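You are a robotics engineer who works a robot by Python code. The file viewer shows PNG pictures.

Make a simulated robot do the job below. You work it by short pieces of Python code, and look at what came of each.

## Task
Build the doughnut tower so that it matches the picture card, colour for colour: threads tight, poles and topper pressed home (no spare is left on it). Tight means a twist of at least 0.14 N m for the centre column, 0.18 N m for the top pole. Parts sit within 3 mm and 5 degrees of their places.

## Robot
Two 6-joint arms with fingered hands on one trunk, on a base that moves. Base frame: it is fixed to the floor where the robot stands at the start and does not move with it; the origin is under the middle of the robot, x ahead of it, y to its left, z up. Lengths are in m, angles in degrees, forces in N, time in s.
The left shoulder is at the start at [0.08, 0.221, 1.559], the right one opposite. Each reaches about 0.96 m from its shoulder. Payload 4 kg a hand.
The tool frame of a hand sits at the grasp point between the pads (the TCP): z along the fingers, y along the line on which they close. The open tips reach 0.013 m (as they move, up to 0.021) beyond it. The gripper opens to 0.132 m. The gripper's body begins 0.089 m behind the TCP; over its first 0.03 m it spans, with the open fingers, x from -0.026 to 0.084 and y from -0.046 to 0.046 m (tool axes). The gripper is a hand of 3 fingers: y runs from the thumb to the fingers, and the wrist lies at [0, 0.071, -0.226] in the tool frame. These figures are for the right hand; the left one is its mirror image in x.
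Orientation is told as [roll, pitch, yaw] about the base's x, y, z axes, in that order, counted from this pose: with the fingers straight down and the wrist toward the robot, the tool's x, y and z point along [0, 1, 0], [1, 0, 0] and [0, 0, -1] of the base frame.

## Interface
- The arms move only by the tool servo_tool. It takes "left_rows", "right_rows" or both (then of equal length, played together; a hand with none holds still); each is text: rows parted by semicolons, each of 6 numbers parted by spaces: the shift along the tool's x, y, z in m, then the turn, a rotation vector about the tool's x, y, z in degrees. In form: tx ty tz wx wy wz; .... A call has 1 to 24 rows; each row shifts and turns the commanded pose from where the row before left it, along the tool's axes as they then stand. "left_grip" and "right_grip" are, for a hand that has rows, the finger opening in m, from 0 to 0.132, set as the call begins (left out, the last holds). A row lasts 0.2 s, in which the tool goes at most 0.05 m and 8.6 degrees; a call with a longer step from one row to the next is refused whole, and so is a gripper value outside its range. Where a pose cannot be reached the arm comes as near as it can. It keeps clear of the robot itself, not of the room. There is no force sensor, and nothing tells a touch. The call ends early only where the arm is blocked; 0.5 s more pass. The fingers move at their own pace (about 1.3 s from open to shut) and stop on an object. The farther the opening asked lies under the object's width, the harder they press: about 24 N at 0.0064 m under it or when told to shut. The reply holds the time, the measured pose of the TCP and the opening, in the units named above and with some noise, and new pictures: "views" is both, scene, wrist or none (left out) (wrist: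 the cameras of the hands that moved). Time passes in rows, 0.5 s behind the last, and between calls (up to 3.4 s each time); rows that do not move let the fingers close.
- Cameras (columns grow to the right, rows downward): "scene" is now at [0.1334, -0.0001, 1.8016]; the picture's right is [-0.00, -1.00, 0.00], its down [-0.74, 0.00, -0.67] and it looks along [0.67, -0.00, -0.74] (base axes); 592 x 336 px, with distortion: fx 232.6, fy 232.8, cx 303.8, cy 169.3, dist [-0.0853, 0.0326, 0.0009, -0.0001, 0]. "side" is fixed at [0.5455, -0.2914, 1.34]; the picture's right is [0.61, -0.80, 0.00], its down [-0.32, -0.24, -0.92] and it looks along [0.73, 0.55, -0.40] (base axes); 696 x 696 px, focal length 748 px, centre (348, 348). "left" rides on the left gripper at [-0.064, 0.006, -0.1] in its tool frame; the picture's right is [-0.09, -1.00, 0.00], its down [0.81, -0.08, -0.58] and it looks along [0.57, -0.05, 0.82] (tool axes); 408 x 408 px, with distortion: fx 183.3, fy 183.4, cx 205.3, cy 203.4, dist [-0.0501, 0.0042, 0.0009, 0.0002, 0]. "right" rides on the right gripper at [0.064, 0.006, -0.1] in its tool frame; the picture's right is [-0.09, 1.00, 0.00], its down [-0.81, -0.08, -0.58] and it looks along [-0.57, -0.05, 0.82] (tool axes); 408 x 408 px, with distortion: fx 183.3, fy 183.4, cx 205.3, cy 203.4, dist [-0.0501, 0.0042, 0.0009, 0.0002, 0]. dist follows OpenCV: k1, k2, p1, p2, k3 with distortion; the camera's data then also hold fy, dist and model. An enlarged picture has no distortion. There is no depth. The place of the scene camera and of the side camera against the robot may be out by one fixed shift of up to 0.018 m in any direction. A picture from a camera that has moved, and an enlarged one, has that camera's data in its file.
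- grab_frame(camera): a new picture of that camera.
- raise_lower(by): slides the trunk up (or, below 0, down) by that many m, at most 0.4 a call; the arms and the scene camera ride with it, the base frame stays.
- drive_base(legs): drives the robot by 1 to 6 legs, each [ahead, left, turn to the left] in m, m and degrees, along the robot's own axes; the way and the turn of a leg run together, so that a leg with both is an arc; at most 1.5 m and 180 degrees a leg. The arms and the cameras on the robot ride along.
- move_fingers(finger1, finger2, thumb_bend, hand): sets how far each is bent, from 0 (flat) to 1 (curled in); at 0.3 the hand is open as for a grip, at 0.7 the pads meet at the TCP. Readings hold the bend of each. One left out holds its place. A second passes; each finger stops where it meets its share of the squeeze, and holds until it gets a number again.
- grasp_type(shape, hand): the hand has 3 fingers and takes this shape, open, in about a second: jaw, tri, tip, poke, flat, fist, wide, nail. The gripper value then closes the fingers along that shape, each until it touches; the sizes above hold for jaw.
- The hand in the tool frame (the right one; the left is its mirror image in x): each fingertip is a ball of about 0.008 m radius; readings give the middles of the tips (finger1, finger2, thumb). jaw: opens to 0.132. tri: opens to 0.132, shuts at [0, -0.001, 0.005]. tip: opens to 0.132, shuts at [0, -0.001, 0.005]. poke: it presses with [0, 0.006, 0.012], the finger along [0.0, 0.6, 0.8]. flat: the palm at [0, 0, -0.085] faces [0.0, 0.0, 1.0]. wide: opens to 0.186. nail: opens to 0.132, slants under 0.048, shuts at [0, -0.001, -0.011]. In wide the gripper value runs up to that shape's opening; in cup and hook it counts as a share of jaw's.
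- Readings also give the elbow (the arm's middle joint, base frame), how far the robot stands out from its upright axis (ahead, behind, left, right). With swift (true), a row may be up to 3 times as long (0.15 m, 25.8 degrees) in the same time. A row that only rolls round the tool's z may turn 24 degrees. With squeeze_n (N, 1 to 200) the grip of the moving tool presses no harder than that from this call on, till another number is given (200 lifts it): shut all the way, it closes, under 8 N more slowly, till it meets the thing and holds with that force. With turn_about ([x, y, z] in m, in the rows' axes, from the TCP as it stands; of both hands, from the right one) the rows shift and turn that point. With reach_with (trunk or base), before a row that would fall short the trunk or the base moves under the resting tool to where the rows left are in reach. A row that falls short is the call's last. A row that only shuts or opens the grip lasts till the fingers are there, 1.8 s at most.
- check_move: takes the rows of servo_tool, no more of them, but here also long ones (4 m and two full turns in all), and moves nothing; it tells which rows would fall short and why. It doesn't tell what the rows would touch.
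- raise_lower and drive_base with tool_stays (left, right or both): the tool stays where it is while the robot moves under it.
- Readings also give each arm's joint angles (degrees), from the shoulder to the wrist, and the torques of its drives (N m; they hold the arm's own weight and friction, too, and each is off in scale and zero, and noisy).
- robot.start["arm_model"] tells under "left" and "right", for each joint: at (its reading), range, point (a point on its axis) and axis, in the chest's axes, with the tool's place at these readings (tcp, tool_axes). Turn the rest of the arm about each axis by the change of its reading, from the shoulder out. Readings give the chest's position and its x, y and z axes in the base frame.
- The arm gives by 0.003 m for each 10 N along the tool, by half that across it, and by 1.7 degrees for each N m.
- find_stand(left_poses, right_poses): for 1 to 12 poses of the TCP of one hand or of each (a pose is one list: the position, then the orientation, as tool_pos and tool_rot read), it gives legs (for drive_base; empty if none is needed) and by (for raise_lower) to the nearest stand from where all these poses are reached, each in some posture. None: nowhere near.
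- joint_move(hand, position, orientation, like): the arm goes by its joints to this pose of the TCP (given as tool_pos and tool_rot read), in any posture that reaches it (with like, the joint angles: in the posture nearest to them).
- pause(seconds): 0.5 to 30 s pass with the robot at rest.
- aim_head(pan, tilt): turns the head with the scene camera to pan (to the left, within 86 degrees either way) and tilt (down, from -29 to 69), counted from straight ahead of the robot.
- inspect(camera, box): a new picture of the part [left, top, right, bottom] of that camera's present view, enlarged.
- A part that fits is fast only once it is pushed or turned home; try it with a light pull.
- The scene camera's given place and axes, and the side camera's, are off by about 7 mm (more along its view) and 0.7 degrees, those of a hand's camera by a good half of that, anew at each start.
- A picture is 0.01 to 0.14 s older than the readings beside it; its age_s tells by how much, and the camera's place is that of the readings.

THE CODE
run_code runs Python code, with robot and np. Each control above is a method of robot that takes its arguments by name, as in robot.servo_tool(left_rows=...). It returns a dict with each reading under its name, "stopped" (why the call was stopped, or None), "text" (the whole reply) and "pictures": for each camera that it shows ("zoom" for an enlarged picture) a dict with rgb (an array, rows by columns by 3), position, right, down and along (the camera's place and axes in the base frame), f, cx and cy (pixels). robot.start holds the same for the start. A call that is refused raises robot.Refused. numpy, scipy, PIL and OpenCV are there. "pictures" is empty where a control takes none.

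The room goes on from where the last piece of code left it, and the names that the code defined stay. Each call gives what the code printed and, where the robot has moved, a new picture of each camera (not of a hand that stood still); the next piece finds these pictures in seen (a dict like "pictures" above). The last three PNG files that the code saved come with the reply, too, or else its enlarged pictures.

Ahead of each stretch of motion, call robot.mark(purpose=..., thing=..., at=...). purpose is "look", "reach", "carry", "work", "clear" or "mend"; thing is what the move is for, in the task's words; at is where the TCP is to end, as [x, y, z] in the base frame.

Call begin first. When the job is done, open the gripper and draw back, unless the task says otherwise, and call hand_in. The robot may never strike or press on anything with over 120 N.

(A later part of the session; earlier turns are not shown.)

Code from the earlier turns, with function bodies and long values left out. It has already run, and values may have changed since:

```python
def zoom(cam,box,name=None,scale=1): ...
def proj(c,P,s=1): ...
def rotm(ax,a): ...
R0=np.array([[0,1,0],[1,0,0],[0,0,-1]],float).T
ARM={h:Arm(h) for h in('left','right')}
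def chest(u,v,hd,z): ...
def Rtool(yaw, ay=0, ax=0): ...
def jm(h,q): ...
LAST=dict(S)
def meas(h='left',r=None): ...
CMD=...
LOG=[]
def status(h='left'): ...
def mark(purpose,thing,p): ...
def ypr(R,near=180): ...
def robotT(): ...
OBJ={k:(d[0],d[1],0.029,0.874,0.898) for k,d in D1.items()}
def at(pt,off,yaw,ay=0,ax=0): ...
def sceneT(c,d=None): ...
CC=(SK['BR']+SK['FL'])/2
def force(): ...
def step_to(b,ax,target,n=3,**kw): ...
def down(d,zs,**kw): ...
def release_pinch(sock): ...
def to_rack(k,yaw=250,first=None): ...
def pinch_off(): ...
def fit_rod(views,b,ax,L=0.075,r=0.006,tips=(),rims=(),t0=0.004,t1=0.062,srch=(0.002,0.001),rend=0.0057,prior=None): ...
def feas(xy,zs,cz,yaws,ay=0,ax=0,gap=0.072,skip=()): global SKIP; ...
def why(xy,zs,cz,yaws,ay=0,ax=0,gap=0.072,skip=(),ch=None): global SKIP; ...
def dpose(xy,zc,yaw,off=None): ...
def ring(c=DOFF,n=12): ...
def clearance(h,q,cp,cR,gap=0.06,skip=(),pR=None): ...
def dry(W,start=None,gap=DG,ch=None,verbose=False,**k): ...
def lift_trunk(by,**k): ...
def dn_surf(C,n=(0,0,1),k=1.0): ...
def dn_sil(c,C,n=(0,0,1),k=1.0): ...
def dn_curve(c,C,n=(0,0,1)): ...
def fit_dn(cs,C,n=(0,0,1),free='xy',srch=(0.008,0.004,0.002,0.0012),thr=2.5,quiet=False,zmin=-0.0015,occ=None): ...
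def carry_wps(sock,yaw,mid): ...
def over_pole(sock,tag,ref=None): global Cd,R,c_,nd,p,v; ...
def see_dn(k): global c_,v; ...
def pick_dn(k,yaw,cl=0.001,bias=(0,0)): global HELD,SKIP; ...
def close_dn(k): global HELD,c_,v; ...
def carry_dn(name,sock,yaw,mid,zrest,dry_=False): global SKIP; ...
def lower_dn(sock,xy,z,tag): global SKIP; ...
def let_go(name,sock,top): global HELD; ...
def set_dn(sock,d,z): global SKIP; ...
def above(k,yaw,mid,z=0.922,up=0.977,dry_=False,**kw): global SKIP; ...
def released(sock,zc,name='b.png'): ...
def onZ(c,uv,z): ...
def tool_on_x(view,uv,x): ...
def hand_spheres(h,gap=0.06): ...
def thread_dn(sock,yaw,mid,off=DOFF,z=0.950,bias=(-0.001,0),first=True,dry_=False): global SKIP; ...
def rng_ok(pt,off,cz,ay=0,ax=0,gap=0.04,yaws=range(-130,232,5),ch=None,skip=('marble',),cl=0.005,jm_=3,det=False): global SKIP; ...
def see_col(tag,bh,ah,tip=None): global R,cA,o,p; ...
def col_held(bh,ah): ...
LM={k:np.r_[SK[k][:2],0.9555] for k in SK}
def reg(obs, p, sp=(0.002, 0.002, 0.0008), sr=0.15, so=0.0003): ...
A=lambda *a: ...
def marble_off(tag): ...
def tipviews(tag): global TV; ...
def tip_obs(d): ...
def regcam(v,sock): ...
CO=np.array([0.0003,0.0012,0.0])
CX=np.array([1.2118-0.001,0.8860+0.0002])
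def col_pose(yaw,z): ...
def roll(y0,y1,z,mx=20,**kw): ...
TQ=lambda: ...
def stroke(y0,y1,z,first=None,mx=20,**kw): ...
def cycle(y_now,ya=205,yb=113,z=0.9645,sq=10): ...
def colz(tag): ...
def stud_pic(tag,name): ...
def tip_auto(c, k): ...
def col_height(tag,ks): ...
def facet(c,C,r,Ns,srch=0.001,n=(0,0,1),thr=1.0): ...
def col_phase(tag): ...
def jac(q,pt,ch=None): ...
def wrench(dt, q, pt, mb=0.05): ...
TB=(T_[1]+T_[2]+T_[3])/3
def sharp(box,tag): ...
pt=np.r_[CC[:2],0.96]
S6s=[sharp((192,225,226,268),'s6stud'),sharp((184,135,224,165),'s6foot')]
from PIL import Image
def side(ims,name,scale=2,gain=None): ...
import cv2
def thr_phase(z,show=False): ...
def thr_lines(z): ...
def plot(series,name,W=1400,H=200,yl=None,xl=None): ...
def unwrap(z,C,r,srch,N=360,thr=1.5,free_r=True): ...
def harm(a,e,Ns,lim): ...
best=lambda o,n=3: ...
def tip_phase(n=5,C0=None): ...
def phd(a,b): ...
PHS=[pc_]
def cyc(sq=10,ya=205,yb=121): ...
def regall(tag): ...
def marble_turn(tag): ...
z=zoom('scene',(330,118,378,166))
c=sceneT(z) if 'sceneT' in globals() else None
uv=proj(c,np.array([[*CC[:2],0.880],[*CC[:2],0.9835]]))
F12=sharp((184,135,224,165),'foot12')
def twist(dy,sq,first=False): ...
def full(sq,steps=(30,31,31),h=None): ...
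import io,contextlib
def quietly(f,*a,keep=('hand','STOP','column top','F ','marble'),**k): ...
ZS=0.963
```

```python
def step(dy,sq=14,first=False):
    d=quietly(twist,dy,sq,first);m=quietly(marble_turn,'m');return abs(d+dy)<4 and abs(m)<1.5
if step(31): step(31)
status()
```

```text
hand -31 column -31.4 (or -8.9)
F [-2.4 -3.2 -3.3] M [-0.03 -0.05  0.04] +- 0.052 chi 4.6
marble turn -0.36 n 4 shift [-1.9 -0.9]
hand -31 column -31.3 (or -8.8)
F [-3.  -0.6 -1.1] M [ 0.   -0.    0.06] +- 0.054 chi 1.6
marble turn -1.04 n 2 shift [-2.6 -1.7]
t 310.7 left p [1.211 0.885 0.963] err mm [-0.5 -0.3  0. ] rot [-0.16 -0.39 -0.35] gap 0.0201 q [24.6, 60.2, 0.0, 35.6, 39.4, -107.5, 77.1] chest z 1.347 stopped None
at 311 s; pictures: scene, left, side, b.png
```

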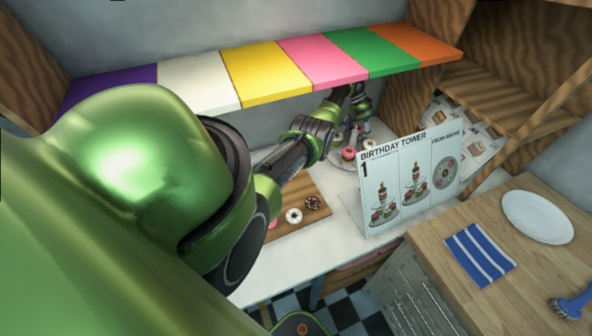

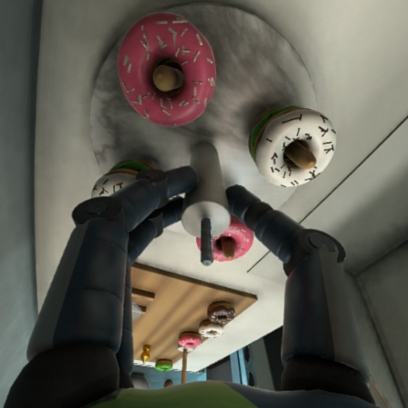

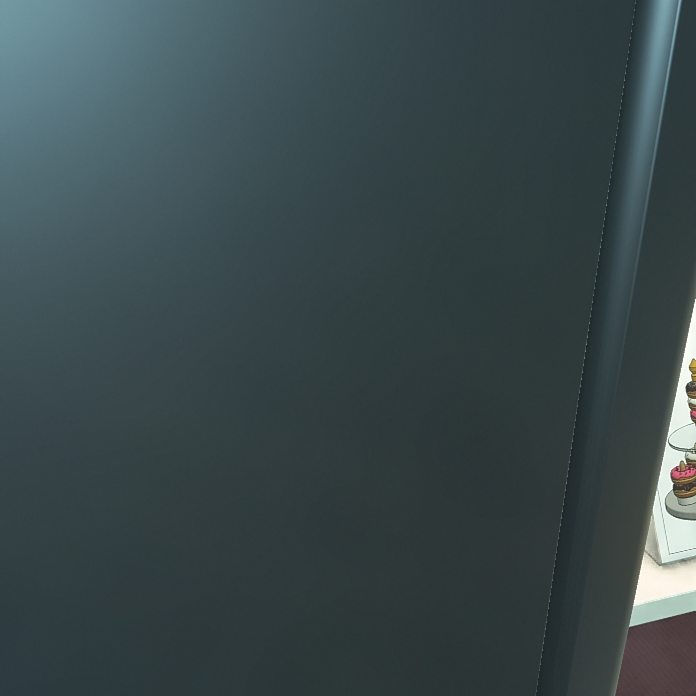

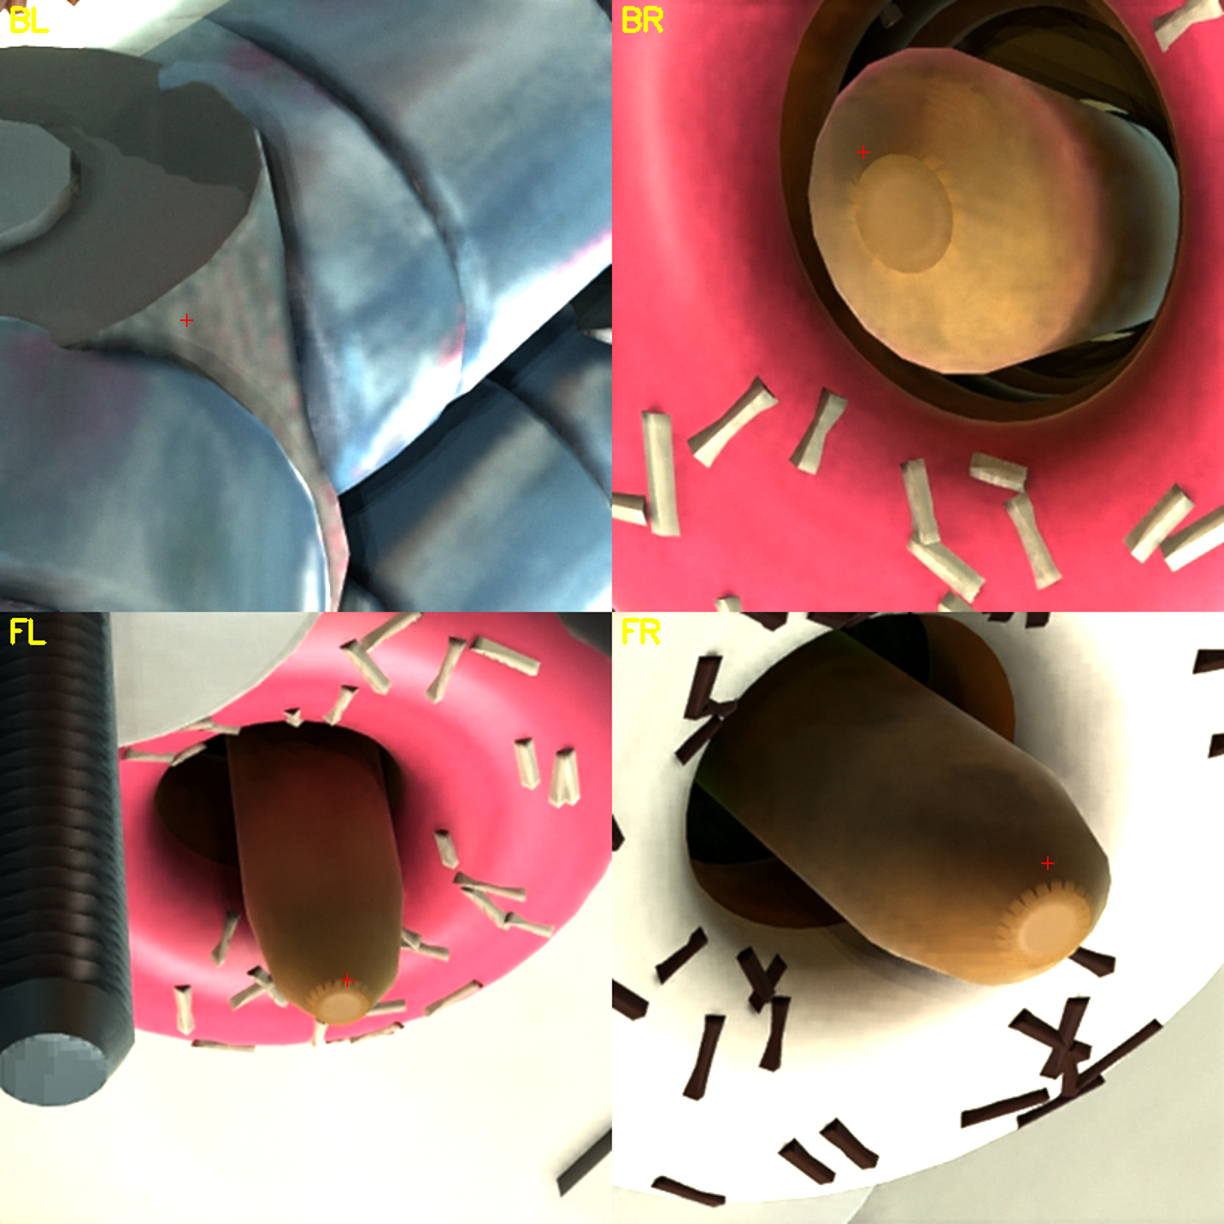

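```python
H0=z;H1=zoom('scene',(330,118,378,166))
def match(A,B,box):
    a=cv2.cvtColor(np.asarray(A['rgb']).astype(np.uint8),cv2.COLOR_RGB2GRAY).astype(np.float32);b=cv2.cvtColor(np.asarray(B['rgb']).astype(np.uint8),cv2.COLOR_RGB2GRAY).astype(np.float32)
    t=a[box[1]:box[3],box[0]:box[2]];r=cv2.matchTemplate(b,t,cv2.TM_CCOEFF_NORMED);_,mx,_,(x,y)=cv2.minMaxLoc(r)
    fx=(r[y,x-1]-r[y,x+1])/(2*(r[y,x-1]-2*r[y,x]+r[y,x+1]));fy=(r[y-1,x]-r[y+1,x])/(2*(r[y-1,x]-2*r[y,x]+r[y+1,x]))
    return round(x+fx-box[0],2),round(y+fy-box[1],2),round(mx,3)
for nm,b in dict(card=(330,215,560,300),FL=(212,198,305,300),FR=(362,148,450,200),BL=(165,95,220,190),studtop=(295,45,335,110)).items(): print(nm,match(H0,H1,b))
print(H0['f'],'mm/px',0.93/H0['f']*1000)
```

```text
card (np.float32(-0.93), np.float32(-0.7), 0.991)
FL (np.float32(-2.47), np.float32(0.91), 0.982)
FR (np.float32(-2.4), np.float32(1.36), 0.976)
BL (np.float32(-1.88), np.float32(0.82), 0.989)
studtop (np.float32(-2.65), np.float32(2.35), 0.978)
1597.6 mm/px 0.5821231847771658
at 311 s; pictures: 952_zoom.png
```

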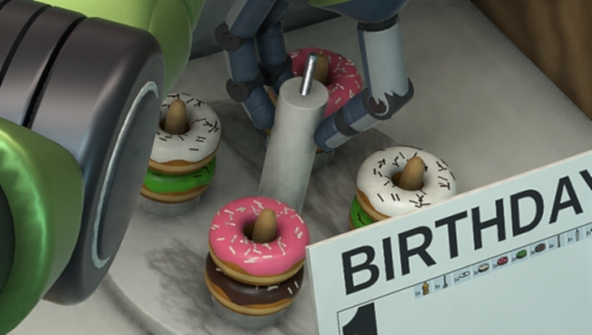

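```python
for r in LOG[-26:]:
    p,R=meas('left',r);tp=np.array(r['left_fingertips'])*1000
    print('%.1f yaw %.0f'%(r['t'],ypr(R,150)[0]),'p',((p[:2]-CX)*1000).round(1),'tips y',tp[:,1].round(1),'x',tp[:,0].round(1),'z',tp[:,2].round(1),'tq',r['left_joint torques'],r['left_bend'])
```

```text
257.7 yaw 113 p [ 2.7 -0.4] tips y [ 14.8  17.6 -20. ] x [-12.1  12.4   0.2] z [4.6 4.7 4.5] tq [1.51, 26.22, 0.79, 7.2, -0.21, -1.28, 0.21] [0.66, 0.64, 0.63]
260.4 yaw 205 p [-0.9  0.1] tips y [ 26.3  25.8 -27.7] x [-11.2  11.3   0.2] z [5.1 4.2 3.9] tq [-0.04, 22.52, 0.65, 8.26, -0.13, 0.37, -0.11] [0.59, 0.59, 0.59]
263.1 yaw 113 p [ 0.8 -1. ] tips y [ 14.4  17.1 -20.4] x [-12.2  12.5   0. ] z [5.6 4.8 4.1] tq [1.27, 27.76, 0.6, 7.77, -0.09, -1.31, 0.27] [0.66, 0.65, 0.63]
265.8 yaw 205 p [0.4 1.1] tips y [ 26.3  25.  -27.2] x [-11.2  11.9  -0.2] z [5.8 5.3 3.8] tq [-0.66, 22.44, 0.66, 8.36, -0.09, 0.44, -0.09] [0.59, 0.6, 0.59]
268.4 yaw 113 p [ 1.5 -0.8] tips y [ 15.6  18.5 -20. ] x [-12.5  11.9  -0.2] z [5.6 4.5 2.7] tq [1.04, 26.01, 0.61, 7.16, -0.15, -1.3, 0.28] [0.66, 0.64, 0.63]
271.1 yaw 205 p [ 0.7 -0.2] tips y [ 26.2  25.4 -26.7] x [-11.6  11.6  -0.2] z [5.  5.7 4.1] tq [-0.1, 22.37, 0.39, 8.47, -0.13, 0.32, -0.11] [0.59, 0.59, 0.58]
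273.7 yaw 113 p [ 0.8 -2.1] tips y [ 15.1  16.9 -20. ] x [-12.2  12.1  -0.1] z [5.2 5.8 3.8] tq [1.26, 25.52, 0.61, 7.38, 0.1, -1.27, 0.25] [0.66, 0.65, 0.63]
276.5 yaw 205 p [-1.4 -0.2] tips y [ 26.2  25.7 -27.1] x [-12.6  12.3   0.3] z [4.9 5.5 3.6] tq [0.09, 23.11, 0.82, 7.85, -0.15, 0.51, -0.1] [0.59, 0.59, 0.59]
278.8 yaw 148 p [1.  1.3] tips y [ 13.6  17.1 -20.9] x [-11.9  11.6   0.2] z [5.  4.7 4. ] tq [0.32, 23.96, 0.6, 7.65, 0.62, -1.12, 0.31] [0.66, 0.65, 0.62]
280.4 yaw 113 p [ 1.5 -0.2] tips y [ 13.6  17.1 -19.3] x [-11.9  11.6  -0.3] z [5.  4.7 4.8] tq [0.4, 26.19, 0.6, 7.03, 0.23, -1.39, 0.28] [0.66, 0.65, 0.62]
283.1 yaw 205 p [-1.9  0.6] tips y [ 25.3  26.9 -26.9] x [-12.   12.5   0. ] z [5.5 5.  3.9] tq [-0.33, 22.27, 0.92, 8.53, -0.11, 0.46, -0.11] [0.59, 0.59, 0.59]
285.8 yaw 121 p [0.8 0.4] tips y [ 13.7  17.3 -20.8] x [-11.5  11.6  -0.4] z [5.6 5.  4.1] tq [-0.88, 25.5, 0.74, 6.69, 0.39, -1.6, 0.41] [0.67, 0.65, 0.62]
287.2 yaw 113 p [0.9 0.1] tips y [ 12.8  16.3 -21.3] x [-11.4  11.5  -0.5] z [4.8 5.4 2.9] tq [0.11, 26.32, 0.75, 6.72, 0.3, -1.46, 0.27] [0.67, 0.65, 0.62]
290.0 yaw 205 p [-2.   1.3] tips y [ 25.8  26.1 -26.3] x [-12.3  11.6   0.2] z [4.9 4.9 4.1] tq [0.05, 23.04, 0.53, 7.53, -0.11, 0.46, -0.18] [0.59, 0.59, 0.59]
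292.2 yaw 170 p [-1.7  1.3] tips y [ 13.1  16.2 -20.2] x [-11.2  11.7  -0.2] z [4.6 5.1 4.2] tq [-0.68, 22.62, 0.86, 7.32, 0.32, -0.31, 0.03] [0.67, 0.65, 0.62]
293.5 yaw 151 p [0.8 0.4] tips y [ 14.   16.2 -21.1] x [-12.3  11.7  -0.3] z [3.9 5.1 3.1] tq [0.66, 23.18, 0.19, 6.89, 0.35, -0.78, 0.15] [0.67, 0.66, 0.62]
294.4 yaw 132 p [1.3 0.2] tips y [ 14.   16.2 -21.1] x [-12.3  11.7  -0.3] z [3.9 5.1 3.1] tq [0.98, 23.12, 0.66, 6.38, 0.22, -1.4, 0.41] [0.67, 0.66, 0.62]
295.5 yaw 113 p [ 1.6 -0.2] tips y [ 14.8  16.2 -21.1] x [-11.1  11.7  -0.3] z [4.5 5.1 3.1] tq [0.86, 25.38, 0.66, 6.59, -0.11, -1.6, 0.43] [0.67, 0.65, 0.62]
298.2 yaw 205 p [-1.4  0.6] tips y [ 26.   26.1 -26.2] x [-11.8  11.8  -0.4] z [5.2 5.2 4.2] tq [-0.53, 23.48, 0.81, 7.95, -0.09, 0.34, -0.14] [0.59, 0.59, 0.58]
300.4 yaw 175 p [-0.7  0.4] tips y [ 13.2  16.1 -19.9] x [-12.2  12.1   0.7] z [4.6 5.4 3.2] tq [0.5, 23.52, 0.7, 8.1, 0.31, -0.28, -0.09] [0.67, 0.65, 0.62]
301.9 yaw 144 p [-0.9 -0.4] tips y [ 13.2  16.1 -19.9] x [-12.2  12.1   0.7] z [4.6 5.4 3.2] tq [1.69, 23.37, 0.79, 7.82, 0.2, -1.27, 0.39] [0.67, 0.65, 0.62]
303.1 yaw 113 p [ 0.5 -1. ] tips y [ 13.2  16.1 -19.9] x [-12.2  12.1   0.7] z [4.6 5.4 3.2] tq [2.01, 25.95, 0.81, 6.69, -0.43, -1.61, 0.42] [0.67, 0.65, 0.62]
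305.9 yaw 205 p [-0.9  1.9] tips y [ 26.   25.8 -26.7] x [-12.2  11.9   0. ] z [4.9 4.6 3.9] tq [-0.14, 23.12, 0.53, 7.79, -0.15, 0.26, -0.12] [0.59, 0.59, 0.59]
308.1 yaw 175 p [-0.5  0.9] tips y [ 14.   17.6 -18.7] x [-11.7  12.2   0. ] z [4.8 4.9 3.8] tq [0.96, 23.78, 0.83, 7.89, 0.22, -0.44, -0.05] [0.67, 0.64, 0.63]
309.4 yaw 144 p [-0.2  0.2] tips y [ 14.   16.8 -20.8] x [-11.7  12.3   0.6] z [4.8 5.  4.4] tq [1.58, 22.79, 0.36, 6.39, -0.07, -1.55, 0.41] [0.67, 0.65, 0.63]
310.7 yaw 113 p [ 0.3 -1.3] tips y [ 14.   16.8 -20.8] x [-11.7  12.3   0.6] z [4.8 5.  4.4] tq [2.54, 25.5, 0.8, 7.08, -0.68, -1.24, 0.34] [0.67, 0.65, 0.63]
at 311 s; pictures: none, as the robot has not moved
```

```python
DS=np.array([0.0015,-0.0013]);DE=np.array([-0.0007,-0.0018])
def col_pose(yaw,z):
    f=(205-yaw)/92;xy=CX+DS*(1-f)+DE*f
    w=at([*xy,z],CO,yaw);return np.array(w[:3]),Rtool(yaw)
def tips_():
    tp=np.array(LAST['left_fingertips'])*1000;print('hand tips y',tp[:,1].round(1),'tq',TQ())
def full(sq,steps=(30,31,31),h=None):
    y=ypr(CMD['left'][1],150)[0]
    stroke(y,205,ZS,first=[CMD['left']],grip=0.036,mx=24)
    if h: col_height(h,('BL','BR','FR'))
    for i,dy in enumerate(steps):
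        d=twist(dy,sq,i==0);tips_();m=marble_turn('m')
        if abs(d+dy)>(6.5 if i==0 else 4) or 2<abs(m): print('STOP');return False
    return True
def marble_turn(tag):
    tipviews(tag);P_=[];Q_=[]
    for k in TV:
        L0=LM[k].copy();LM[k]=L0+np.r_[MSH,0]
        s,C=tip_auto(TV[k],k);LM[k]=L0
        if s>6: P_.append(LM[k][:2]);Q_.append(C[:2])
    P_=np.array(P_);Q_=np.array(Q_);D=Q_-P_;m=np.median(D,0);ok=np.linalg.norm(D-m,axis=1)<0.0015
    if ok.sum()<2: print('marble: tips not matched',(D*1000).round(1).tolist());return 99
    a=P_[ok]-P_[ok].mean(0);b=Q_[ok]-Q_[ok].mean(0);ang=np.degrees(np.arctan2((a[:,0]*b[:,1]-a[:,1]*b[:,0]).sum(),(a*b).sum()))
    print('marble turn',round(ang,2),'n',ok.sum(),'shift',(m*1000).round(1));return ang
MSH=np.array([-0.0018,-0.001]);ZS=0.9625
mark('work','centre column',[*CC[:2],ZS])
ok=quietly(full,14)
```

```text
hand -30 column -17.1 (or 5.4)
F [ 3.7 -1.1 -4. ] M [ 0.02 -0.04 -0.26] +- 0.053 chi 7.2
hand tips y [ 14.6  17.8 -18.2] tq [-0.55 23.72  0.62  7.73  0.44 -0.42 -0.13]
marble turn -0.15 n 3 shift [-1.7  0.6]
STOP
at 316 s; pictures: scene, left, side, b.png
```

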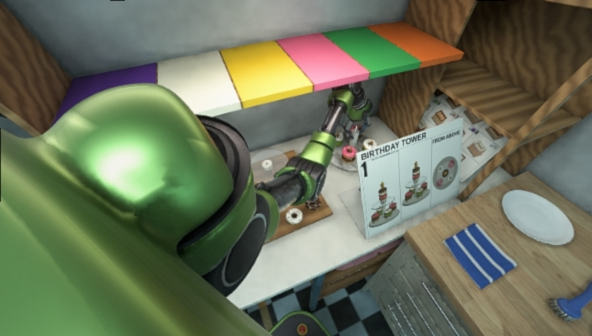

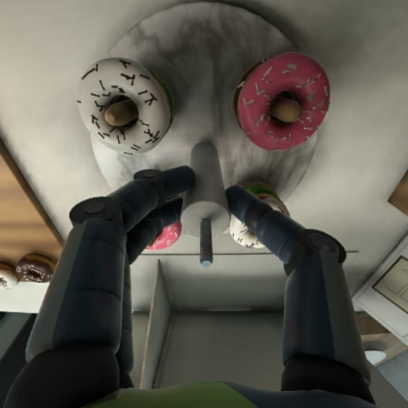

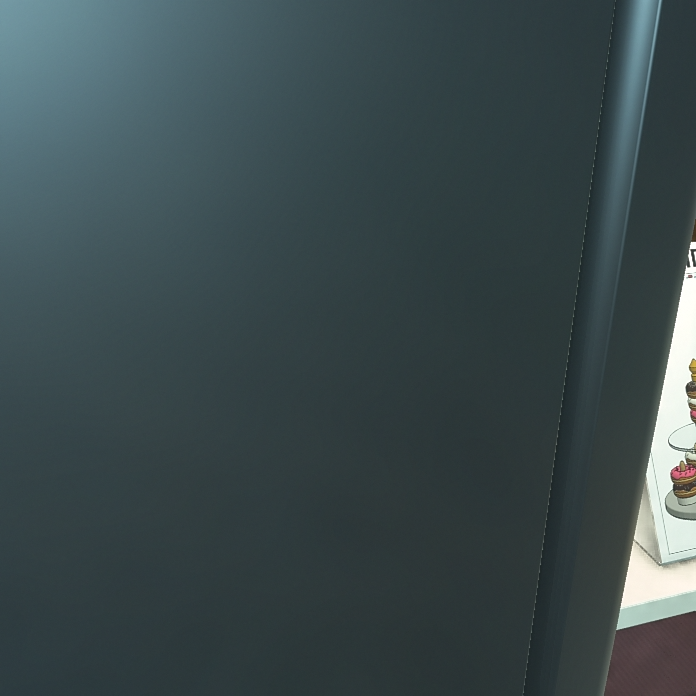

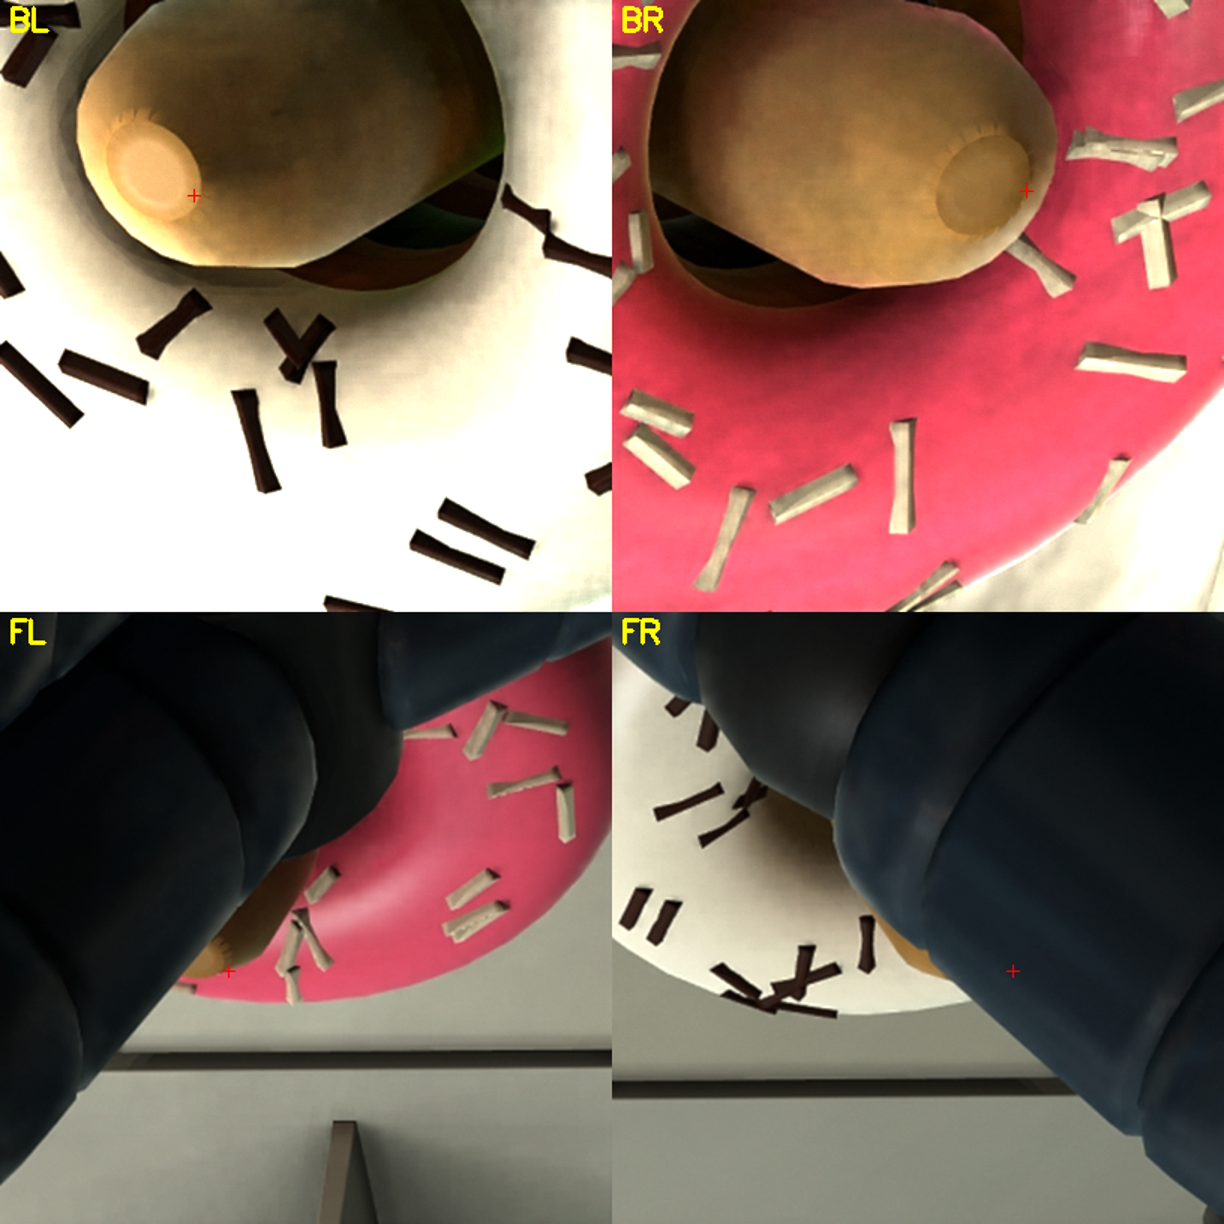

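```python
d=quietly(twist,16,14);tips_();m=quietly(marble_turn,'m');status()
```

```text
hand -16 column -12.3 (or 10.2)
F [ 0.4 -3.5 -2.4] M [-0.01 -0.06 -0.2 ] +- 0.053 chi 6.7
hand tips y [ 14.1  17.2 -20. ] tq [ 0.07 23.45  0.71  7.52  0.54 -1.22  0.13]
marble: tips not matched [[-1.1, -3.9], [-1.6, 0.0], [-2.7, 1.6]]
t 316.7 left p [1.21  0.887 0.961] err mm [-2.2  2.5 -1.1] rot [-0.07 -0.19  0.15] gap 0.0212 q [24.4, 46.1, 0.0, 63.0, 35.6, -89.0, 121.4] chest z 1.347 stopped None
at 317 s; pictures: scene, left, side, b.png
```

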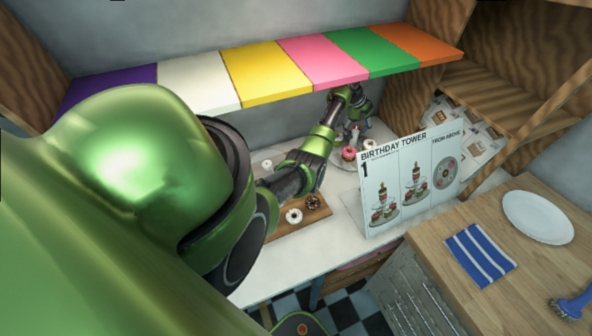

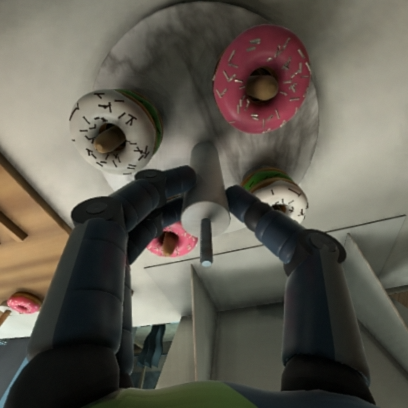

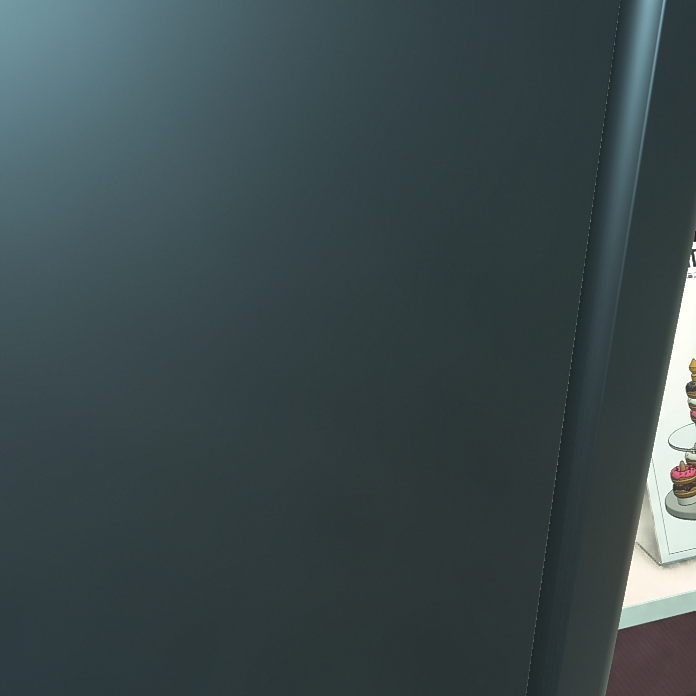

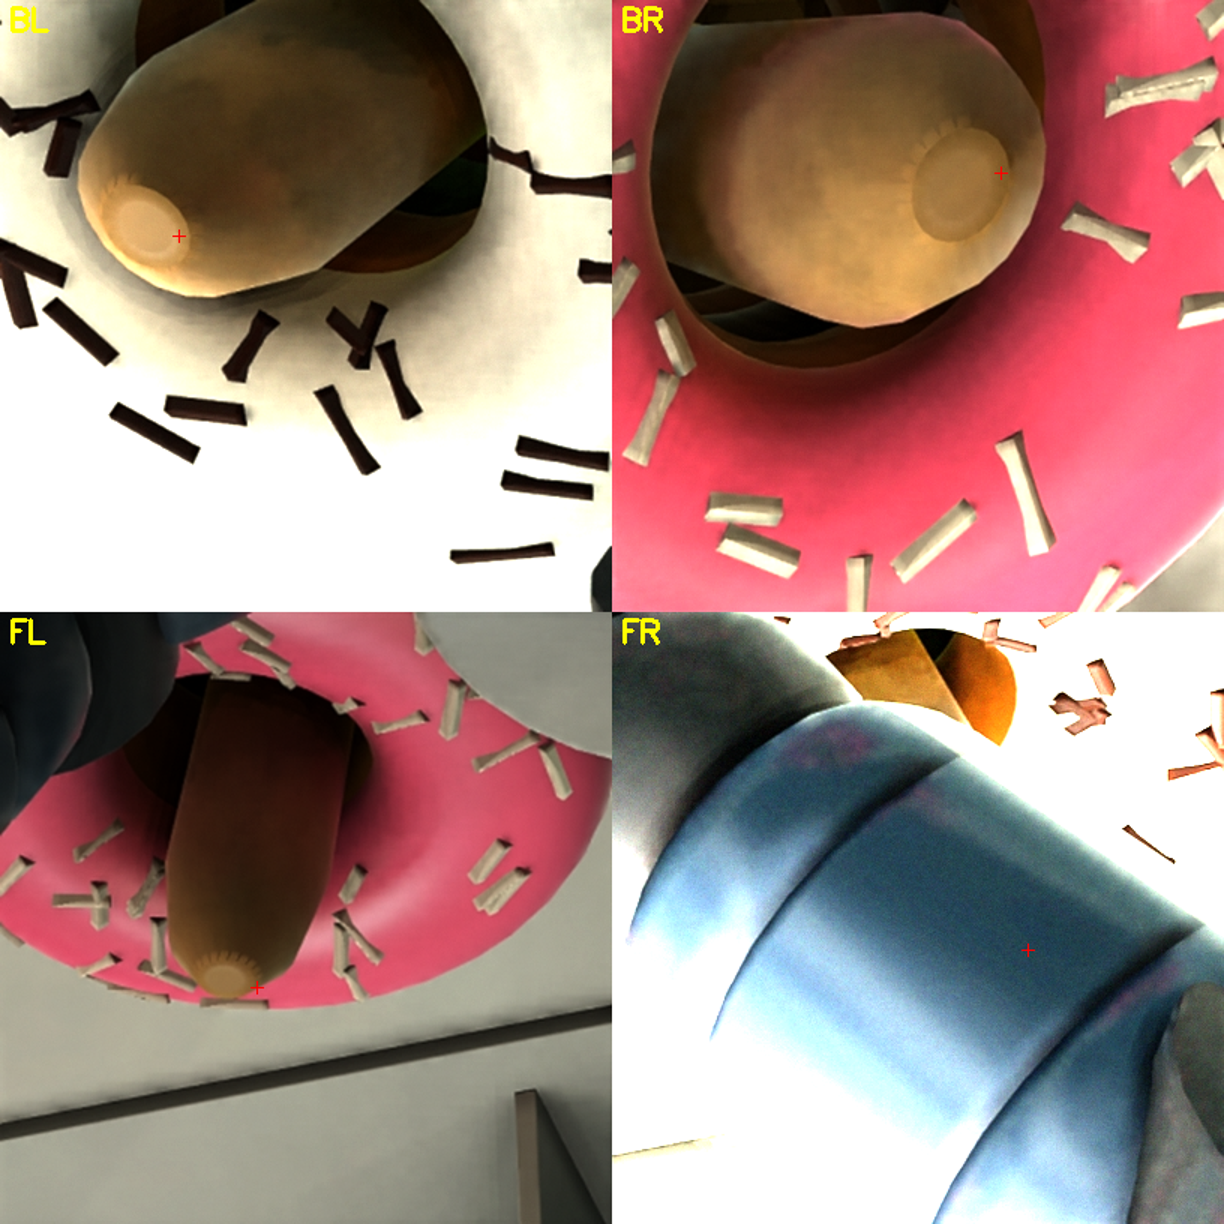

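```python
d=quietly(twist,16,14);tips_();m=quietly(marble_turn,'m');status()
```

```text
hand -16 column -6.4 (or 16.1)
F [ 1.5 -1.8 -2.1] M [-0.03 -0.06 -0.16] +- 0.052 chi 5.9
hand tips y [ 16.   16.6 -18.8] tq [ 0.62 24.67  0.69  7.73  0.38 -0.75 -0.08]
marble turn -0.53 n 4 shift [-0.9 -1.7]
t 318.1 left p [1.211 0.883 0.962] err mm [-1.2 -0.8 -0.8] rot [-0.14 -0.02  0.05] gap 0.0208 q [24.9, 49.8, 0.0, 55.9, 39.9, -96.1, 107.0] chest z 1.347 stopped None
at 318 s; pictures: scene, left, side, b.png
```

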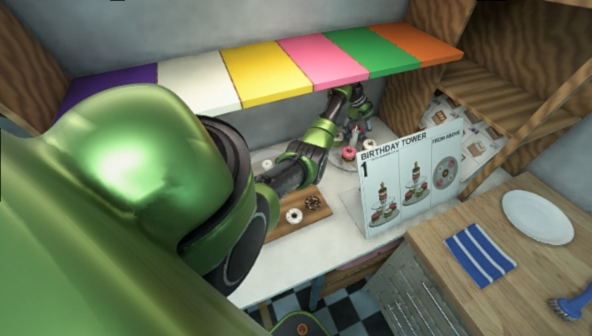

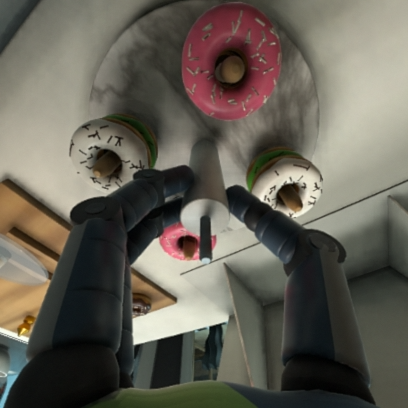

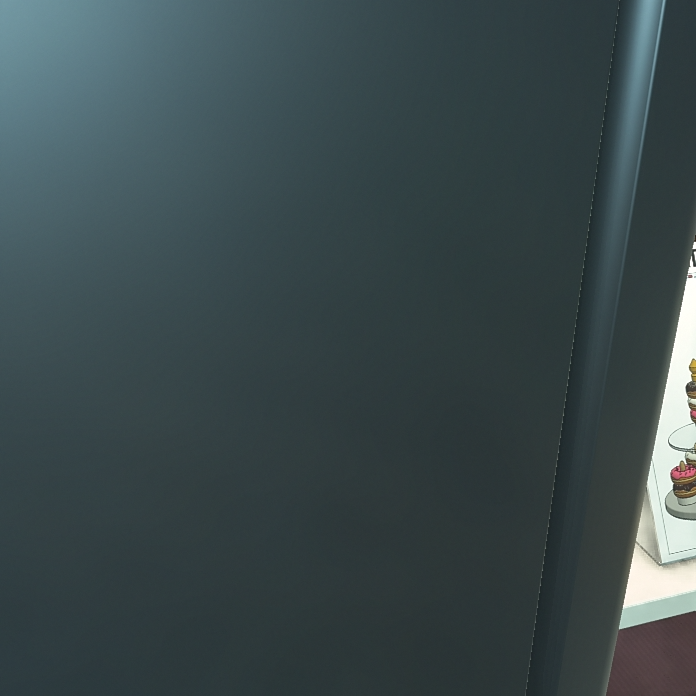

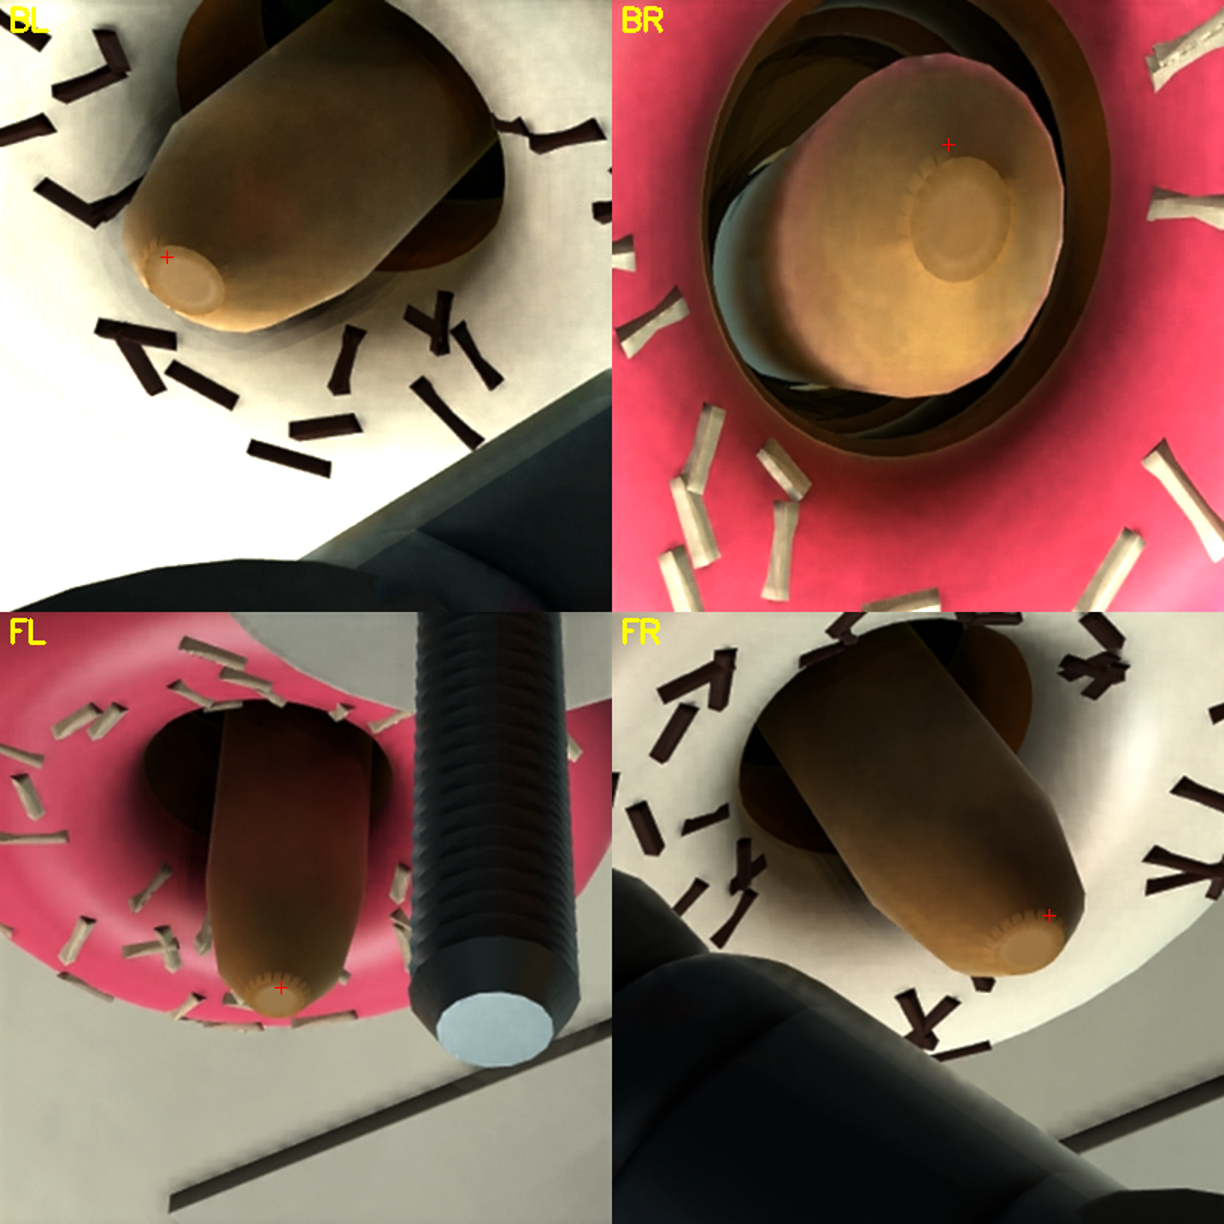

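```python
d=quietly(twist,12,17,True);tips_();m=quietly(marble_turn,'m');status()
```

```text
hand -12 column -0.8 (or 21.7)
F [ 3.1  1.  -1.4] M [ 0.02 -0.01 -0.19] +- 0.053 chi 4.7
hand tips y [ 17.1  15.4 -18.8] tq [ 0.61 26.67  0.91  8.73 -0.05 -0.11 -0.43]
marble turn -0.68 n 3 shift [-0.8 -1.5]
t 319.4 left p [1.209 0.883 0.961] err mm [-2.5 -1.2 -1.2] rot [-0.08 -0.07  0.35] gap 0.0217 q [24.9, 52.7, 0.0, 50.2, 41.0, -101.4, 96.3] chest z 1.347 stopped None
at 319 s; pictures: scene, left, side, b.png
```

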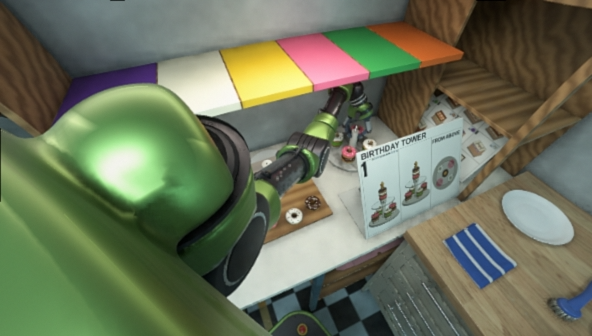

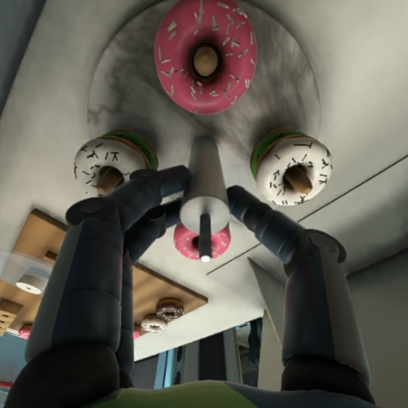

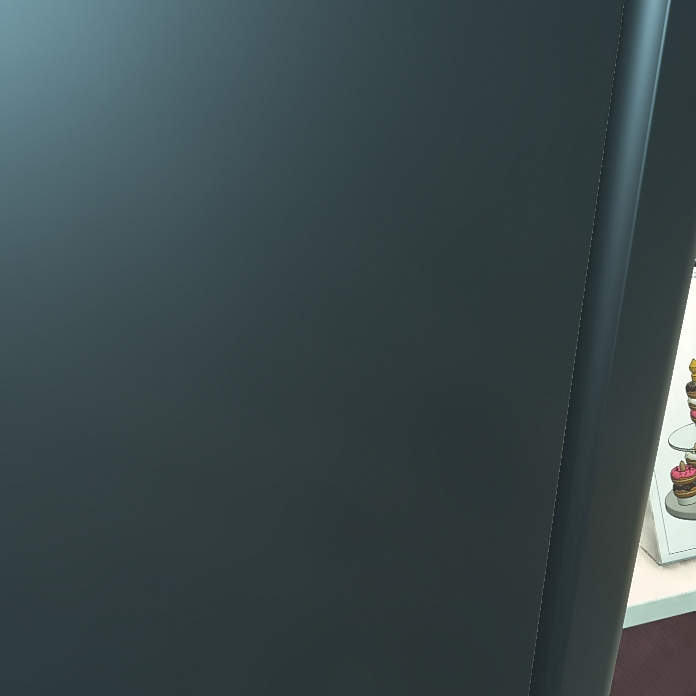

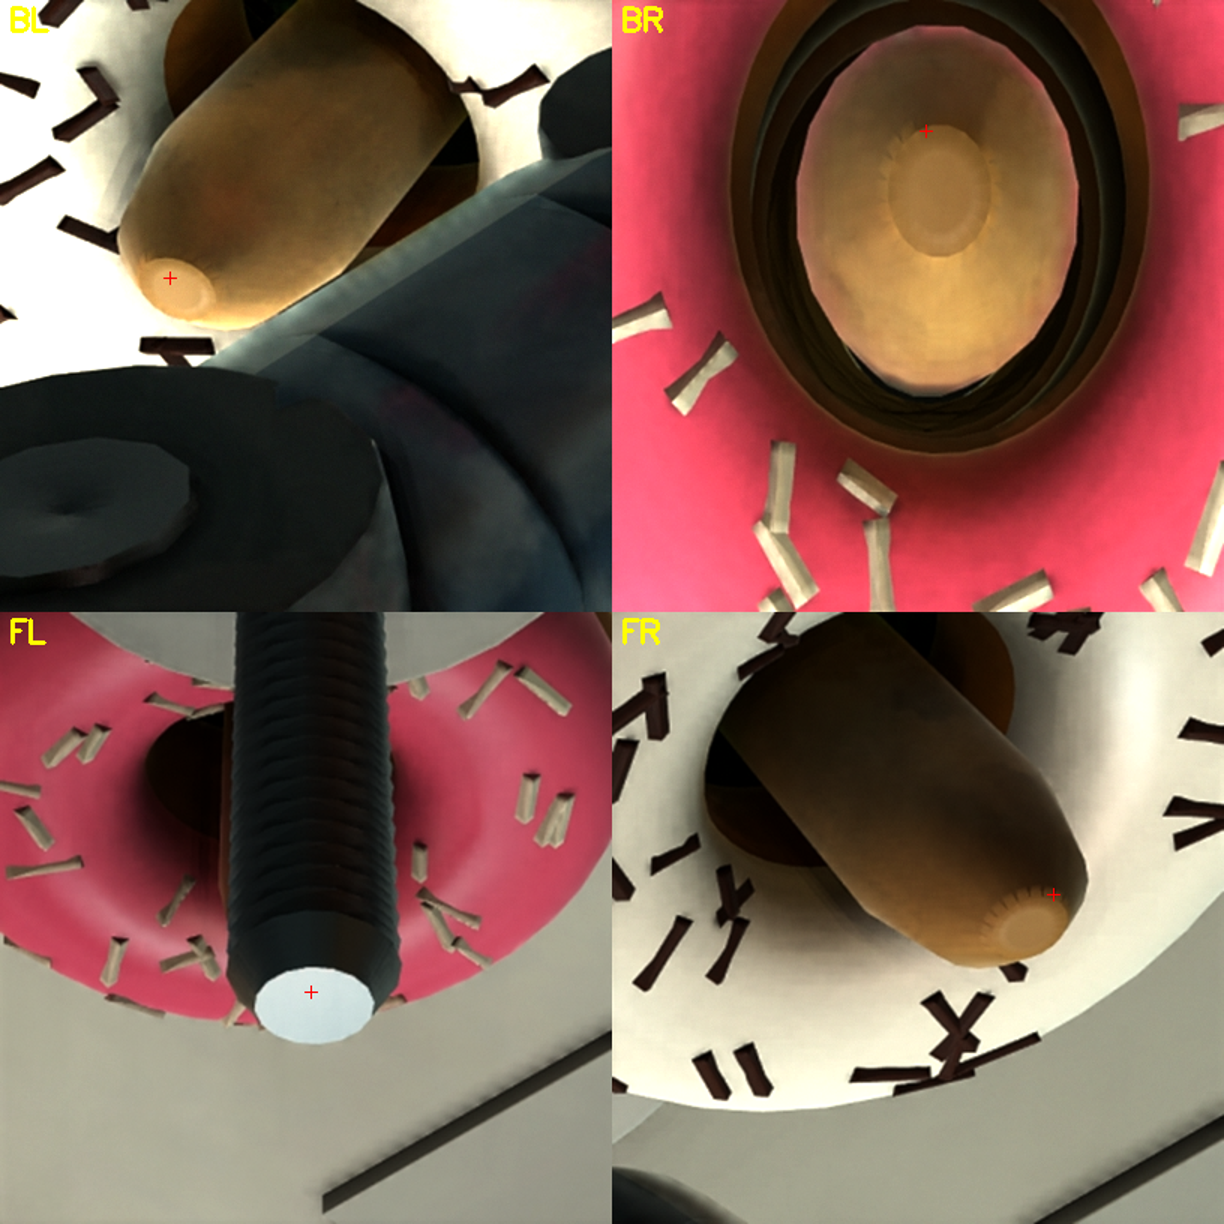

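```python
print(LAST['trunk travel left (down, up)'],robotT(),LAST['stands out'])
print([ (j['range']) for j in robot.start['arm_model']['left']['joints']] if 'joints' in robot.start['arm_model']['left'] else robot.start['arm_model']['left'])
```

```text
[-0.597, 0.243] (array([0.677, 0.237]), 19.049999999999997, array([0.681, 0.241, 1.347]), np.float64(19.057758829340536)) [0.795, 0.29, 0.564, 0.292]
{'at': [0.0, 38.79, 0.0, 37.12, -0.01, -115.78, -0.01], 'range': [[-107.0, 107.0], [-66.0, 124.0], [0.0, 0.0], [2.0, 147.0], [-164.0, 164.0], [-115.0, 115.0], [-172.0, 172.0]], 'point': [[0.074, 0.2208, 0.104], [0.0744, 0.2208, 0.0004], [0.1452, 0.2208, -0.087], [0.3399, 0.2208, -0.2671], [0.437, 0.2208, -0.3302], [0.6628, 0.2208, -0.386], [0.6181, 0.2208, -0.4399]], 'axis': [[-0.0036, 0.0, 1.0], [-0.0001, -1.0, 0.0], [0.0, 0.0, 0.0], [-0.0001, -1.0, 0.0], [-0.9708, 0.0, 0.2399], [-0.0001, -1.0, -0.0002], [0.6382, -0.0002, 0.7699]], 'slides': [False, False, False, False, False, False, False], 'tcp': [0.5935, 0.2208, -0.612], 'tool_axes': [[0.0002, 1.0, 0.0001], [1.0, -0.0002, 0.006], [0.006, 0.0001, -1.0]]}
at 319 s; pictures: none, as the robot has not moved
```

```python
CT=np.array([1.2110,0.8848])   # tower axis after the small creep
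ZC=0.9805
def Rpin(yaw,ay,D):
    # pinch line (thumb to the lower finger) level, heading yaw; hand tilted by ay about it
    s=1 if ay<=0 else -1
    return rotm([0,0,1],np.radians(yaw))@R0@rotm([0,1,0],np.radians(ay))@rotm([0,0,1],s*np.arctan2(0.012,D))
def pin(pt,yaw,ay,D,off=None):
    s=1 if ay<=0 else -1
    R=Rpin(yaw,ay,D);return np.array(pt)-R@(np.array([s*0.006,0,0.0045]) if off is None else off),R
R=Rpin(150,-40,0.054);print((R@np.array([0.012,0.054,0])).round(4),ypr(R,150), (R@[0,0.071,-0.226]).round(3))
OBJ['column']=(*CT,0.014,0.88,ZC);OBJ['colstud']=(*CT,0.003,0.98,1.009)
def okpose(p,R,ch,gap,cl=0.004,jm_=3):
    for q in ARM['left'].ik(p,R,*ch):
        if q[5]<-8 and jm('left',q)>jm_:
            return clearance('left',q,*ch,gap,pR=(p,R))[0]>cl
    return False
def runs_(pts,ay,D,ch,gap,yaws,**k):
    o=[];s=None;ys=list(yaws)
    for i,y in enumerate(ys+[None]):
        ok=y is not None and all(okpose(*pin(pt,y,ay,D),ch,gap,**k) for pt in pts)
        if ok and s is None: s=y
        if not ok and s is not None: o.append((s,ys[i-1]));s=None
    return o
import time
SKIP={'marble','column','colstud','toppole','knob','hub','disc'};HELD=None
t0=time.time()
for cz in(1.25,1.30,1.35,1.40,1.45,1.5):
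    ch=chest(0.677,0.237,19.05,cz)
    print(cz,[(ay,runs_([(*CT,1.010)],ay,0.054,ch,0.05,range(-180,360,6))) for ay in(-36,-42,-50,-60,38,45)])
print(time.time()-t0)
```

```text
[-0.048  0.028  0.   ] [133.823 -38.865 -10.316] [-0.127 -0.081  0.183]
1.25 [(-36, [(-180, -180), (120, 180)]), (-42, [(114, 174)]), (-50, [(108, 120)]), (-60, [(96, 102)]), (38, [(-150, -60), (210, 300)]), (45, [(-150, -90), (-66, -54), (210, 270), (294, 306)])]
1.3 [(-36, [(-102, -102), (114, 174), (258, 258)]), (-42, [(-108, -108), (108, 168), (252, 252)]), (-50, [(102, 162)]), (-60, [(90, 156)]), (38, [(-150, -60), (210, 300)]), (45, [(-150, -60), (210, 300)])]
1.35 [(-36, [(-114, -108), (108, 174), (246, 252)]), (-42, [(-114, -114), (102, 168), (246, 246)]), (-50, [(-120, -120), (96, 162), (240, 240)]), (-60, [(90, 156)]), (38, [(-168, -168), (-144, -66), (192, 192), (216, 294)]), (45, [(-144, -66), (216, 294)])]
1.4 [(-36, [(-120, -114), (96, 174), (240, 246)]), (-42, [(-120, -120), (96, 168), (240, 240)]), (-50, [(90, 162)]), (-60, [(84, 150)]), (38, [(-144, -66), (216, 294)]), (45, [(-138, -66), (222, 294)])]
1.45 [(-36, [(-180, -174), (-144, -144), (-120, -120), (84, 186), (216, 216), (240, 240)]), (-42, [(-126, -126), (84, 174), (234, 234)]), (-50, [(78, 162)]), (-60, [(78, 150)]), (38, [(-138, -54), (-18, -6), (222, 306), (342, 354)]), (45, [(-138, -60), (-6, 0), (222, 300), (354, 354)])]
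1.5 [(-36, [(-180, -150), (-126, -126), (96, 210), (234, 234)]), (-42, [(-180, -150), (-132, -132), (90, 210), (228, 228)]), (-50, [(-162, -156), (-138, -138), (90, 168), (198, 204), (222, 222)]), (-60, [(90, 150)]), (38, [(-132, -6), (228, 354)]), (45, [(-132, -6), (228, 354)])]
8.270372152328491
at 319 s; pictures: none, as the robot has not moved
```

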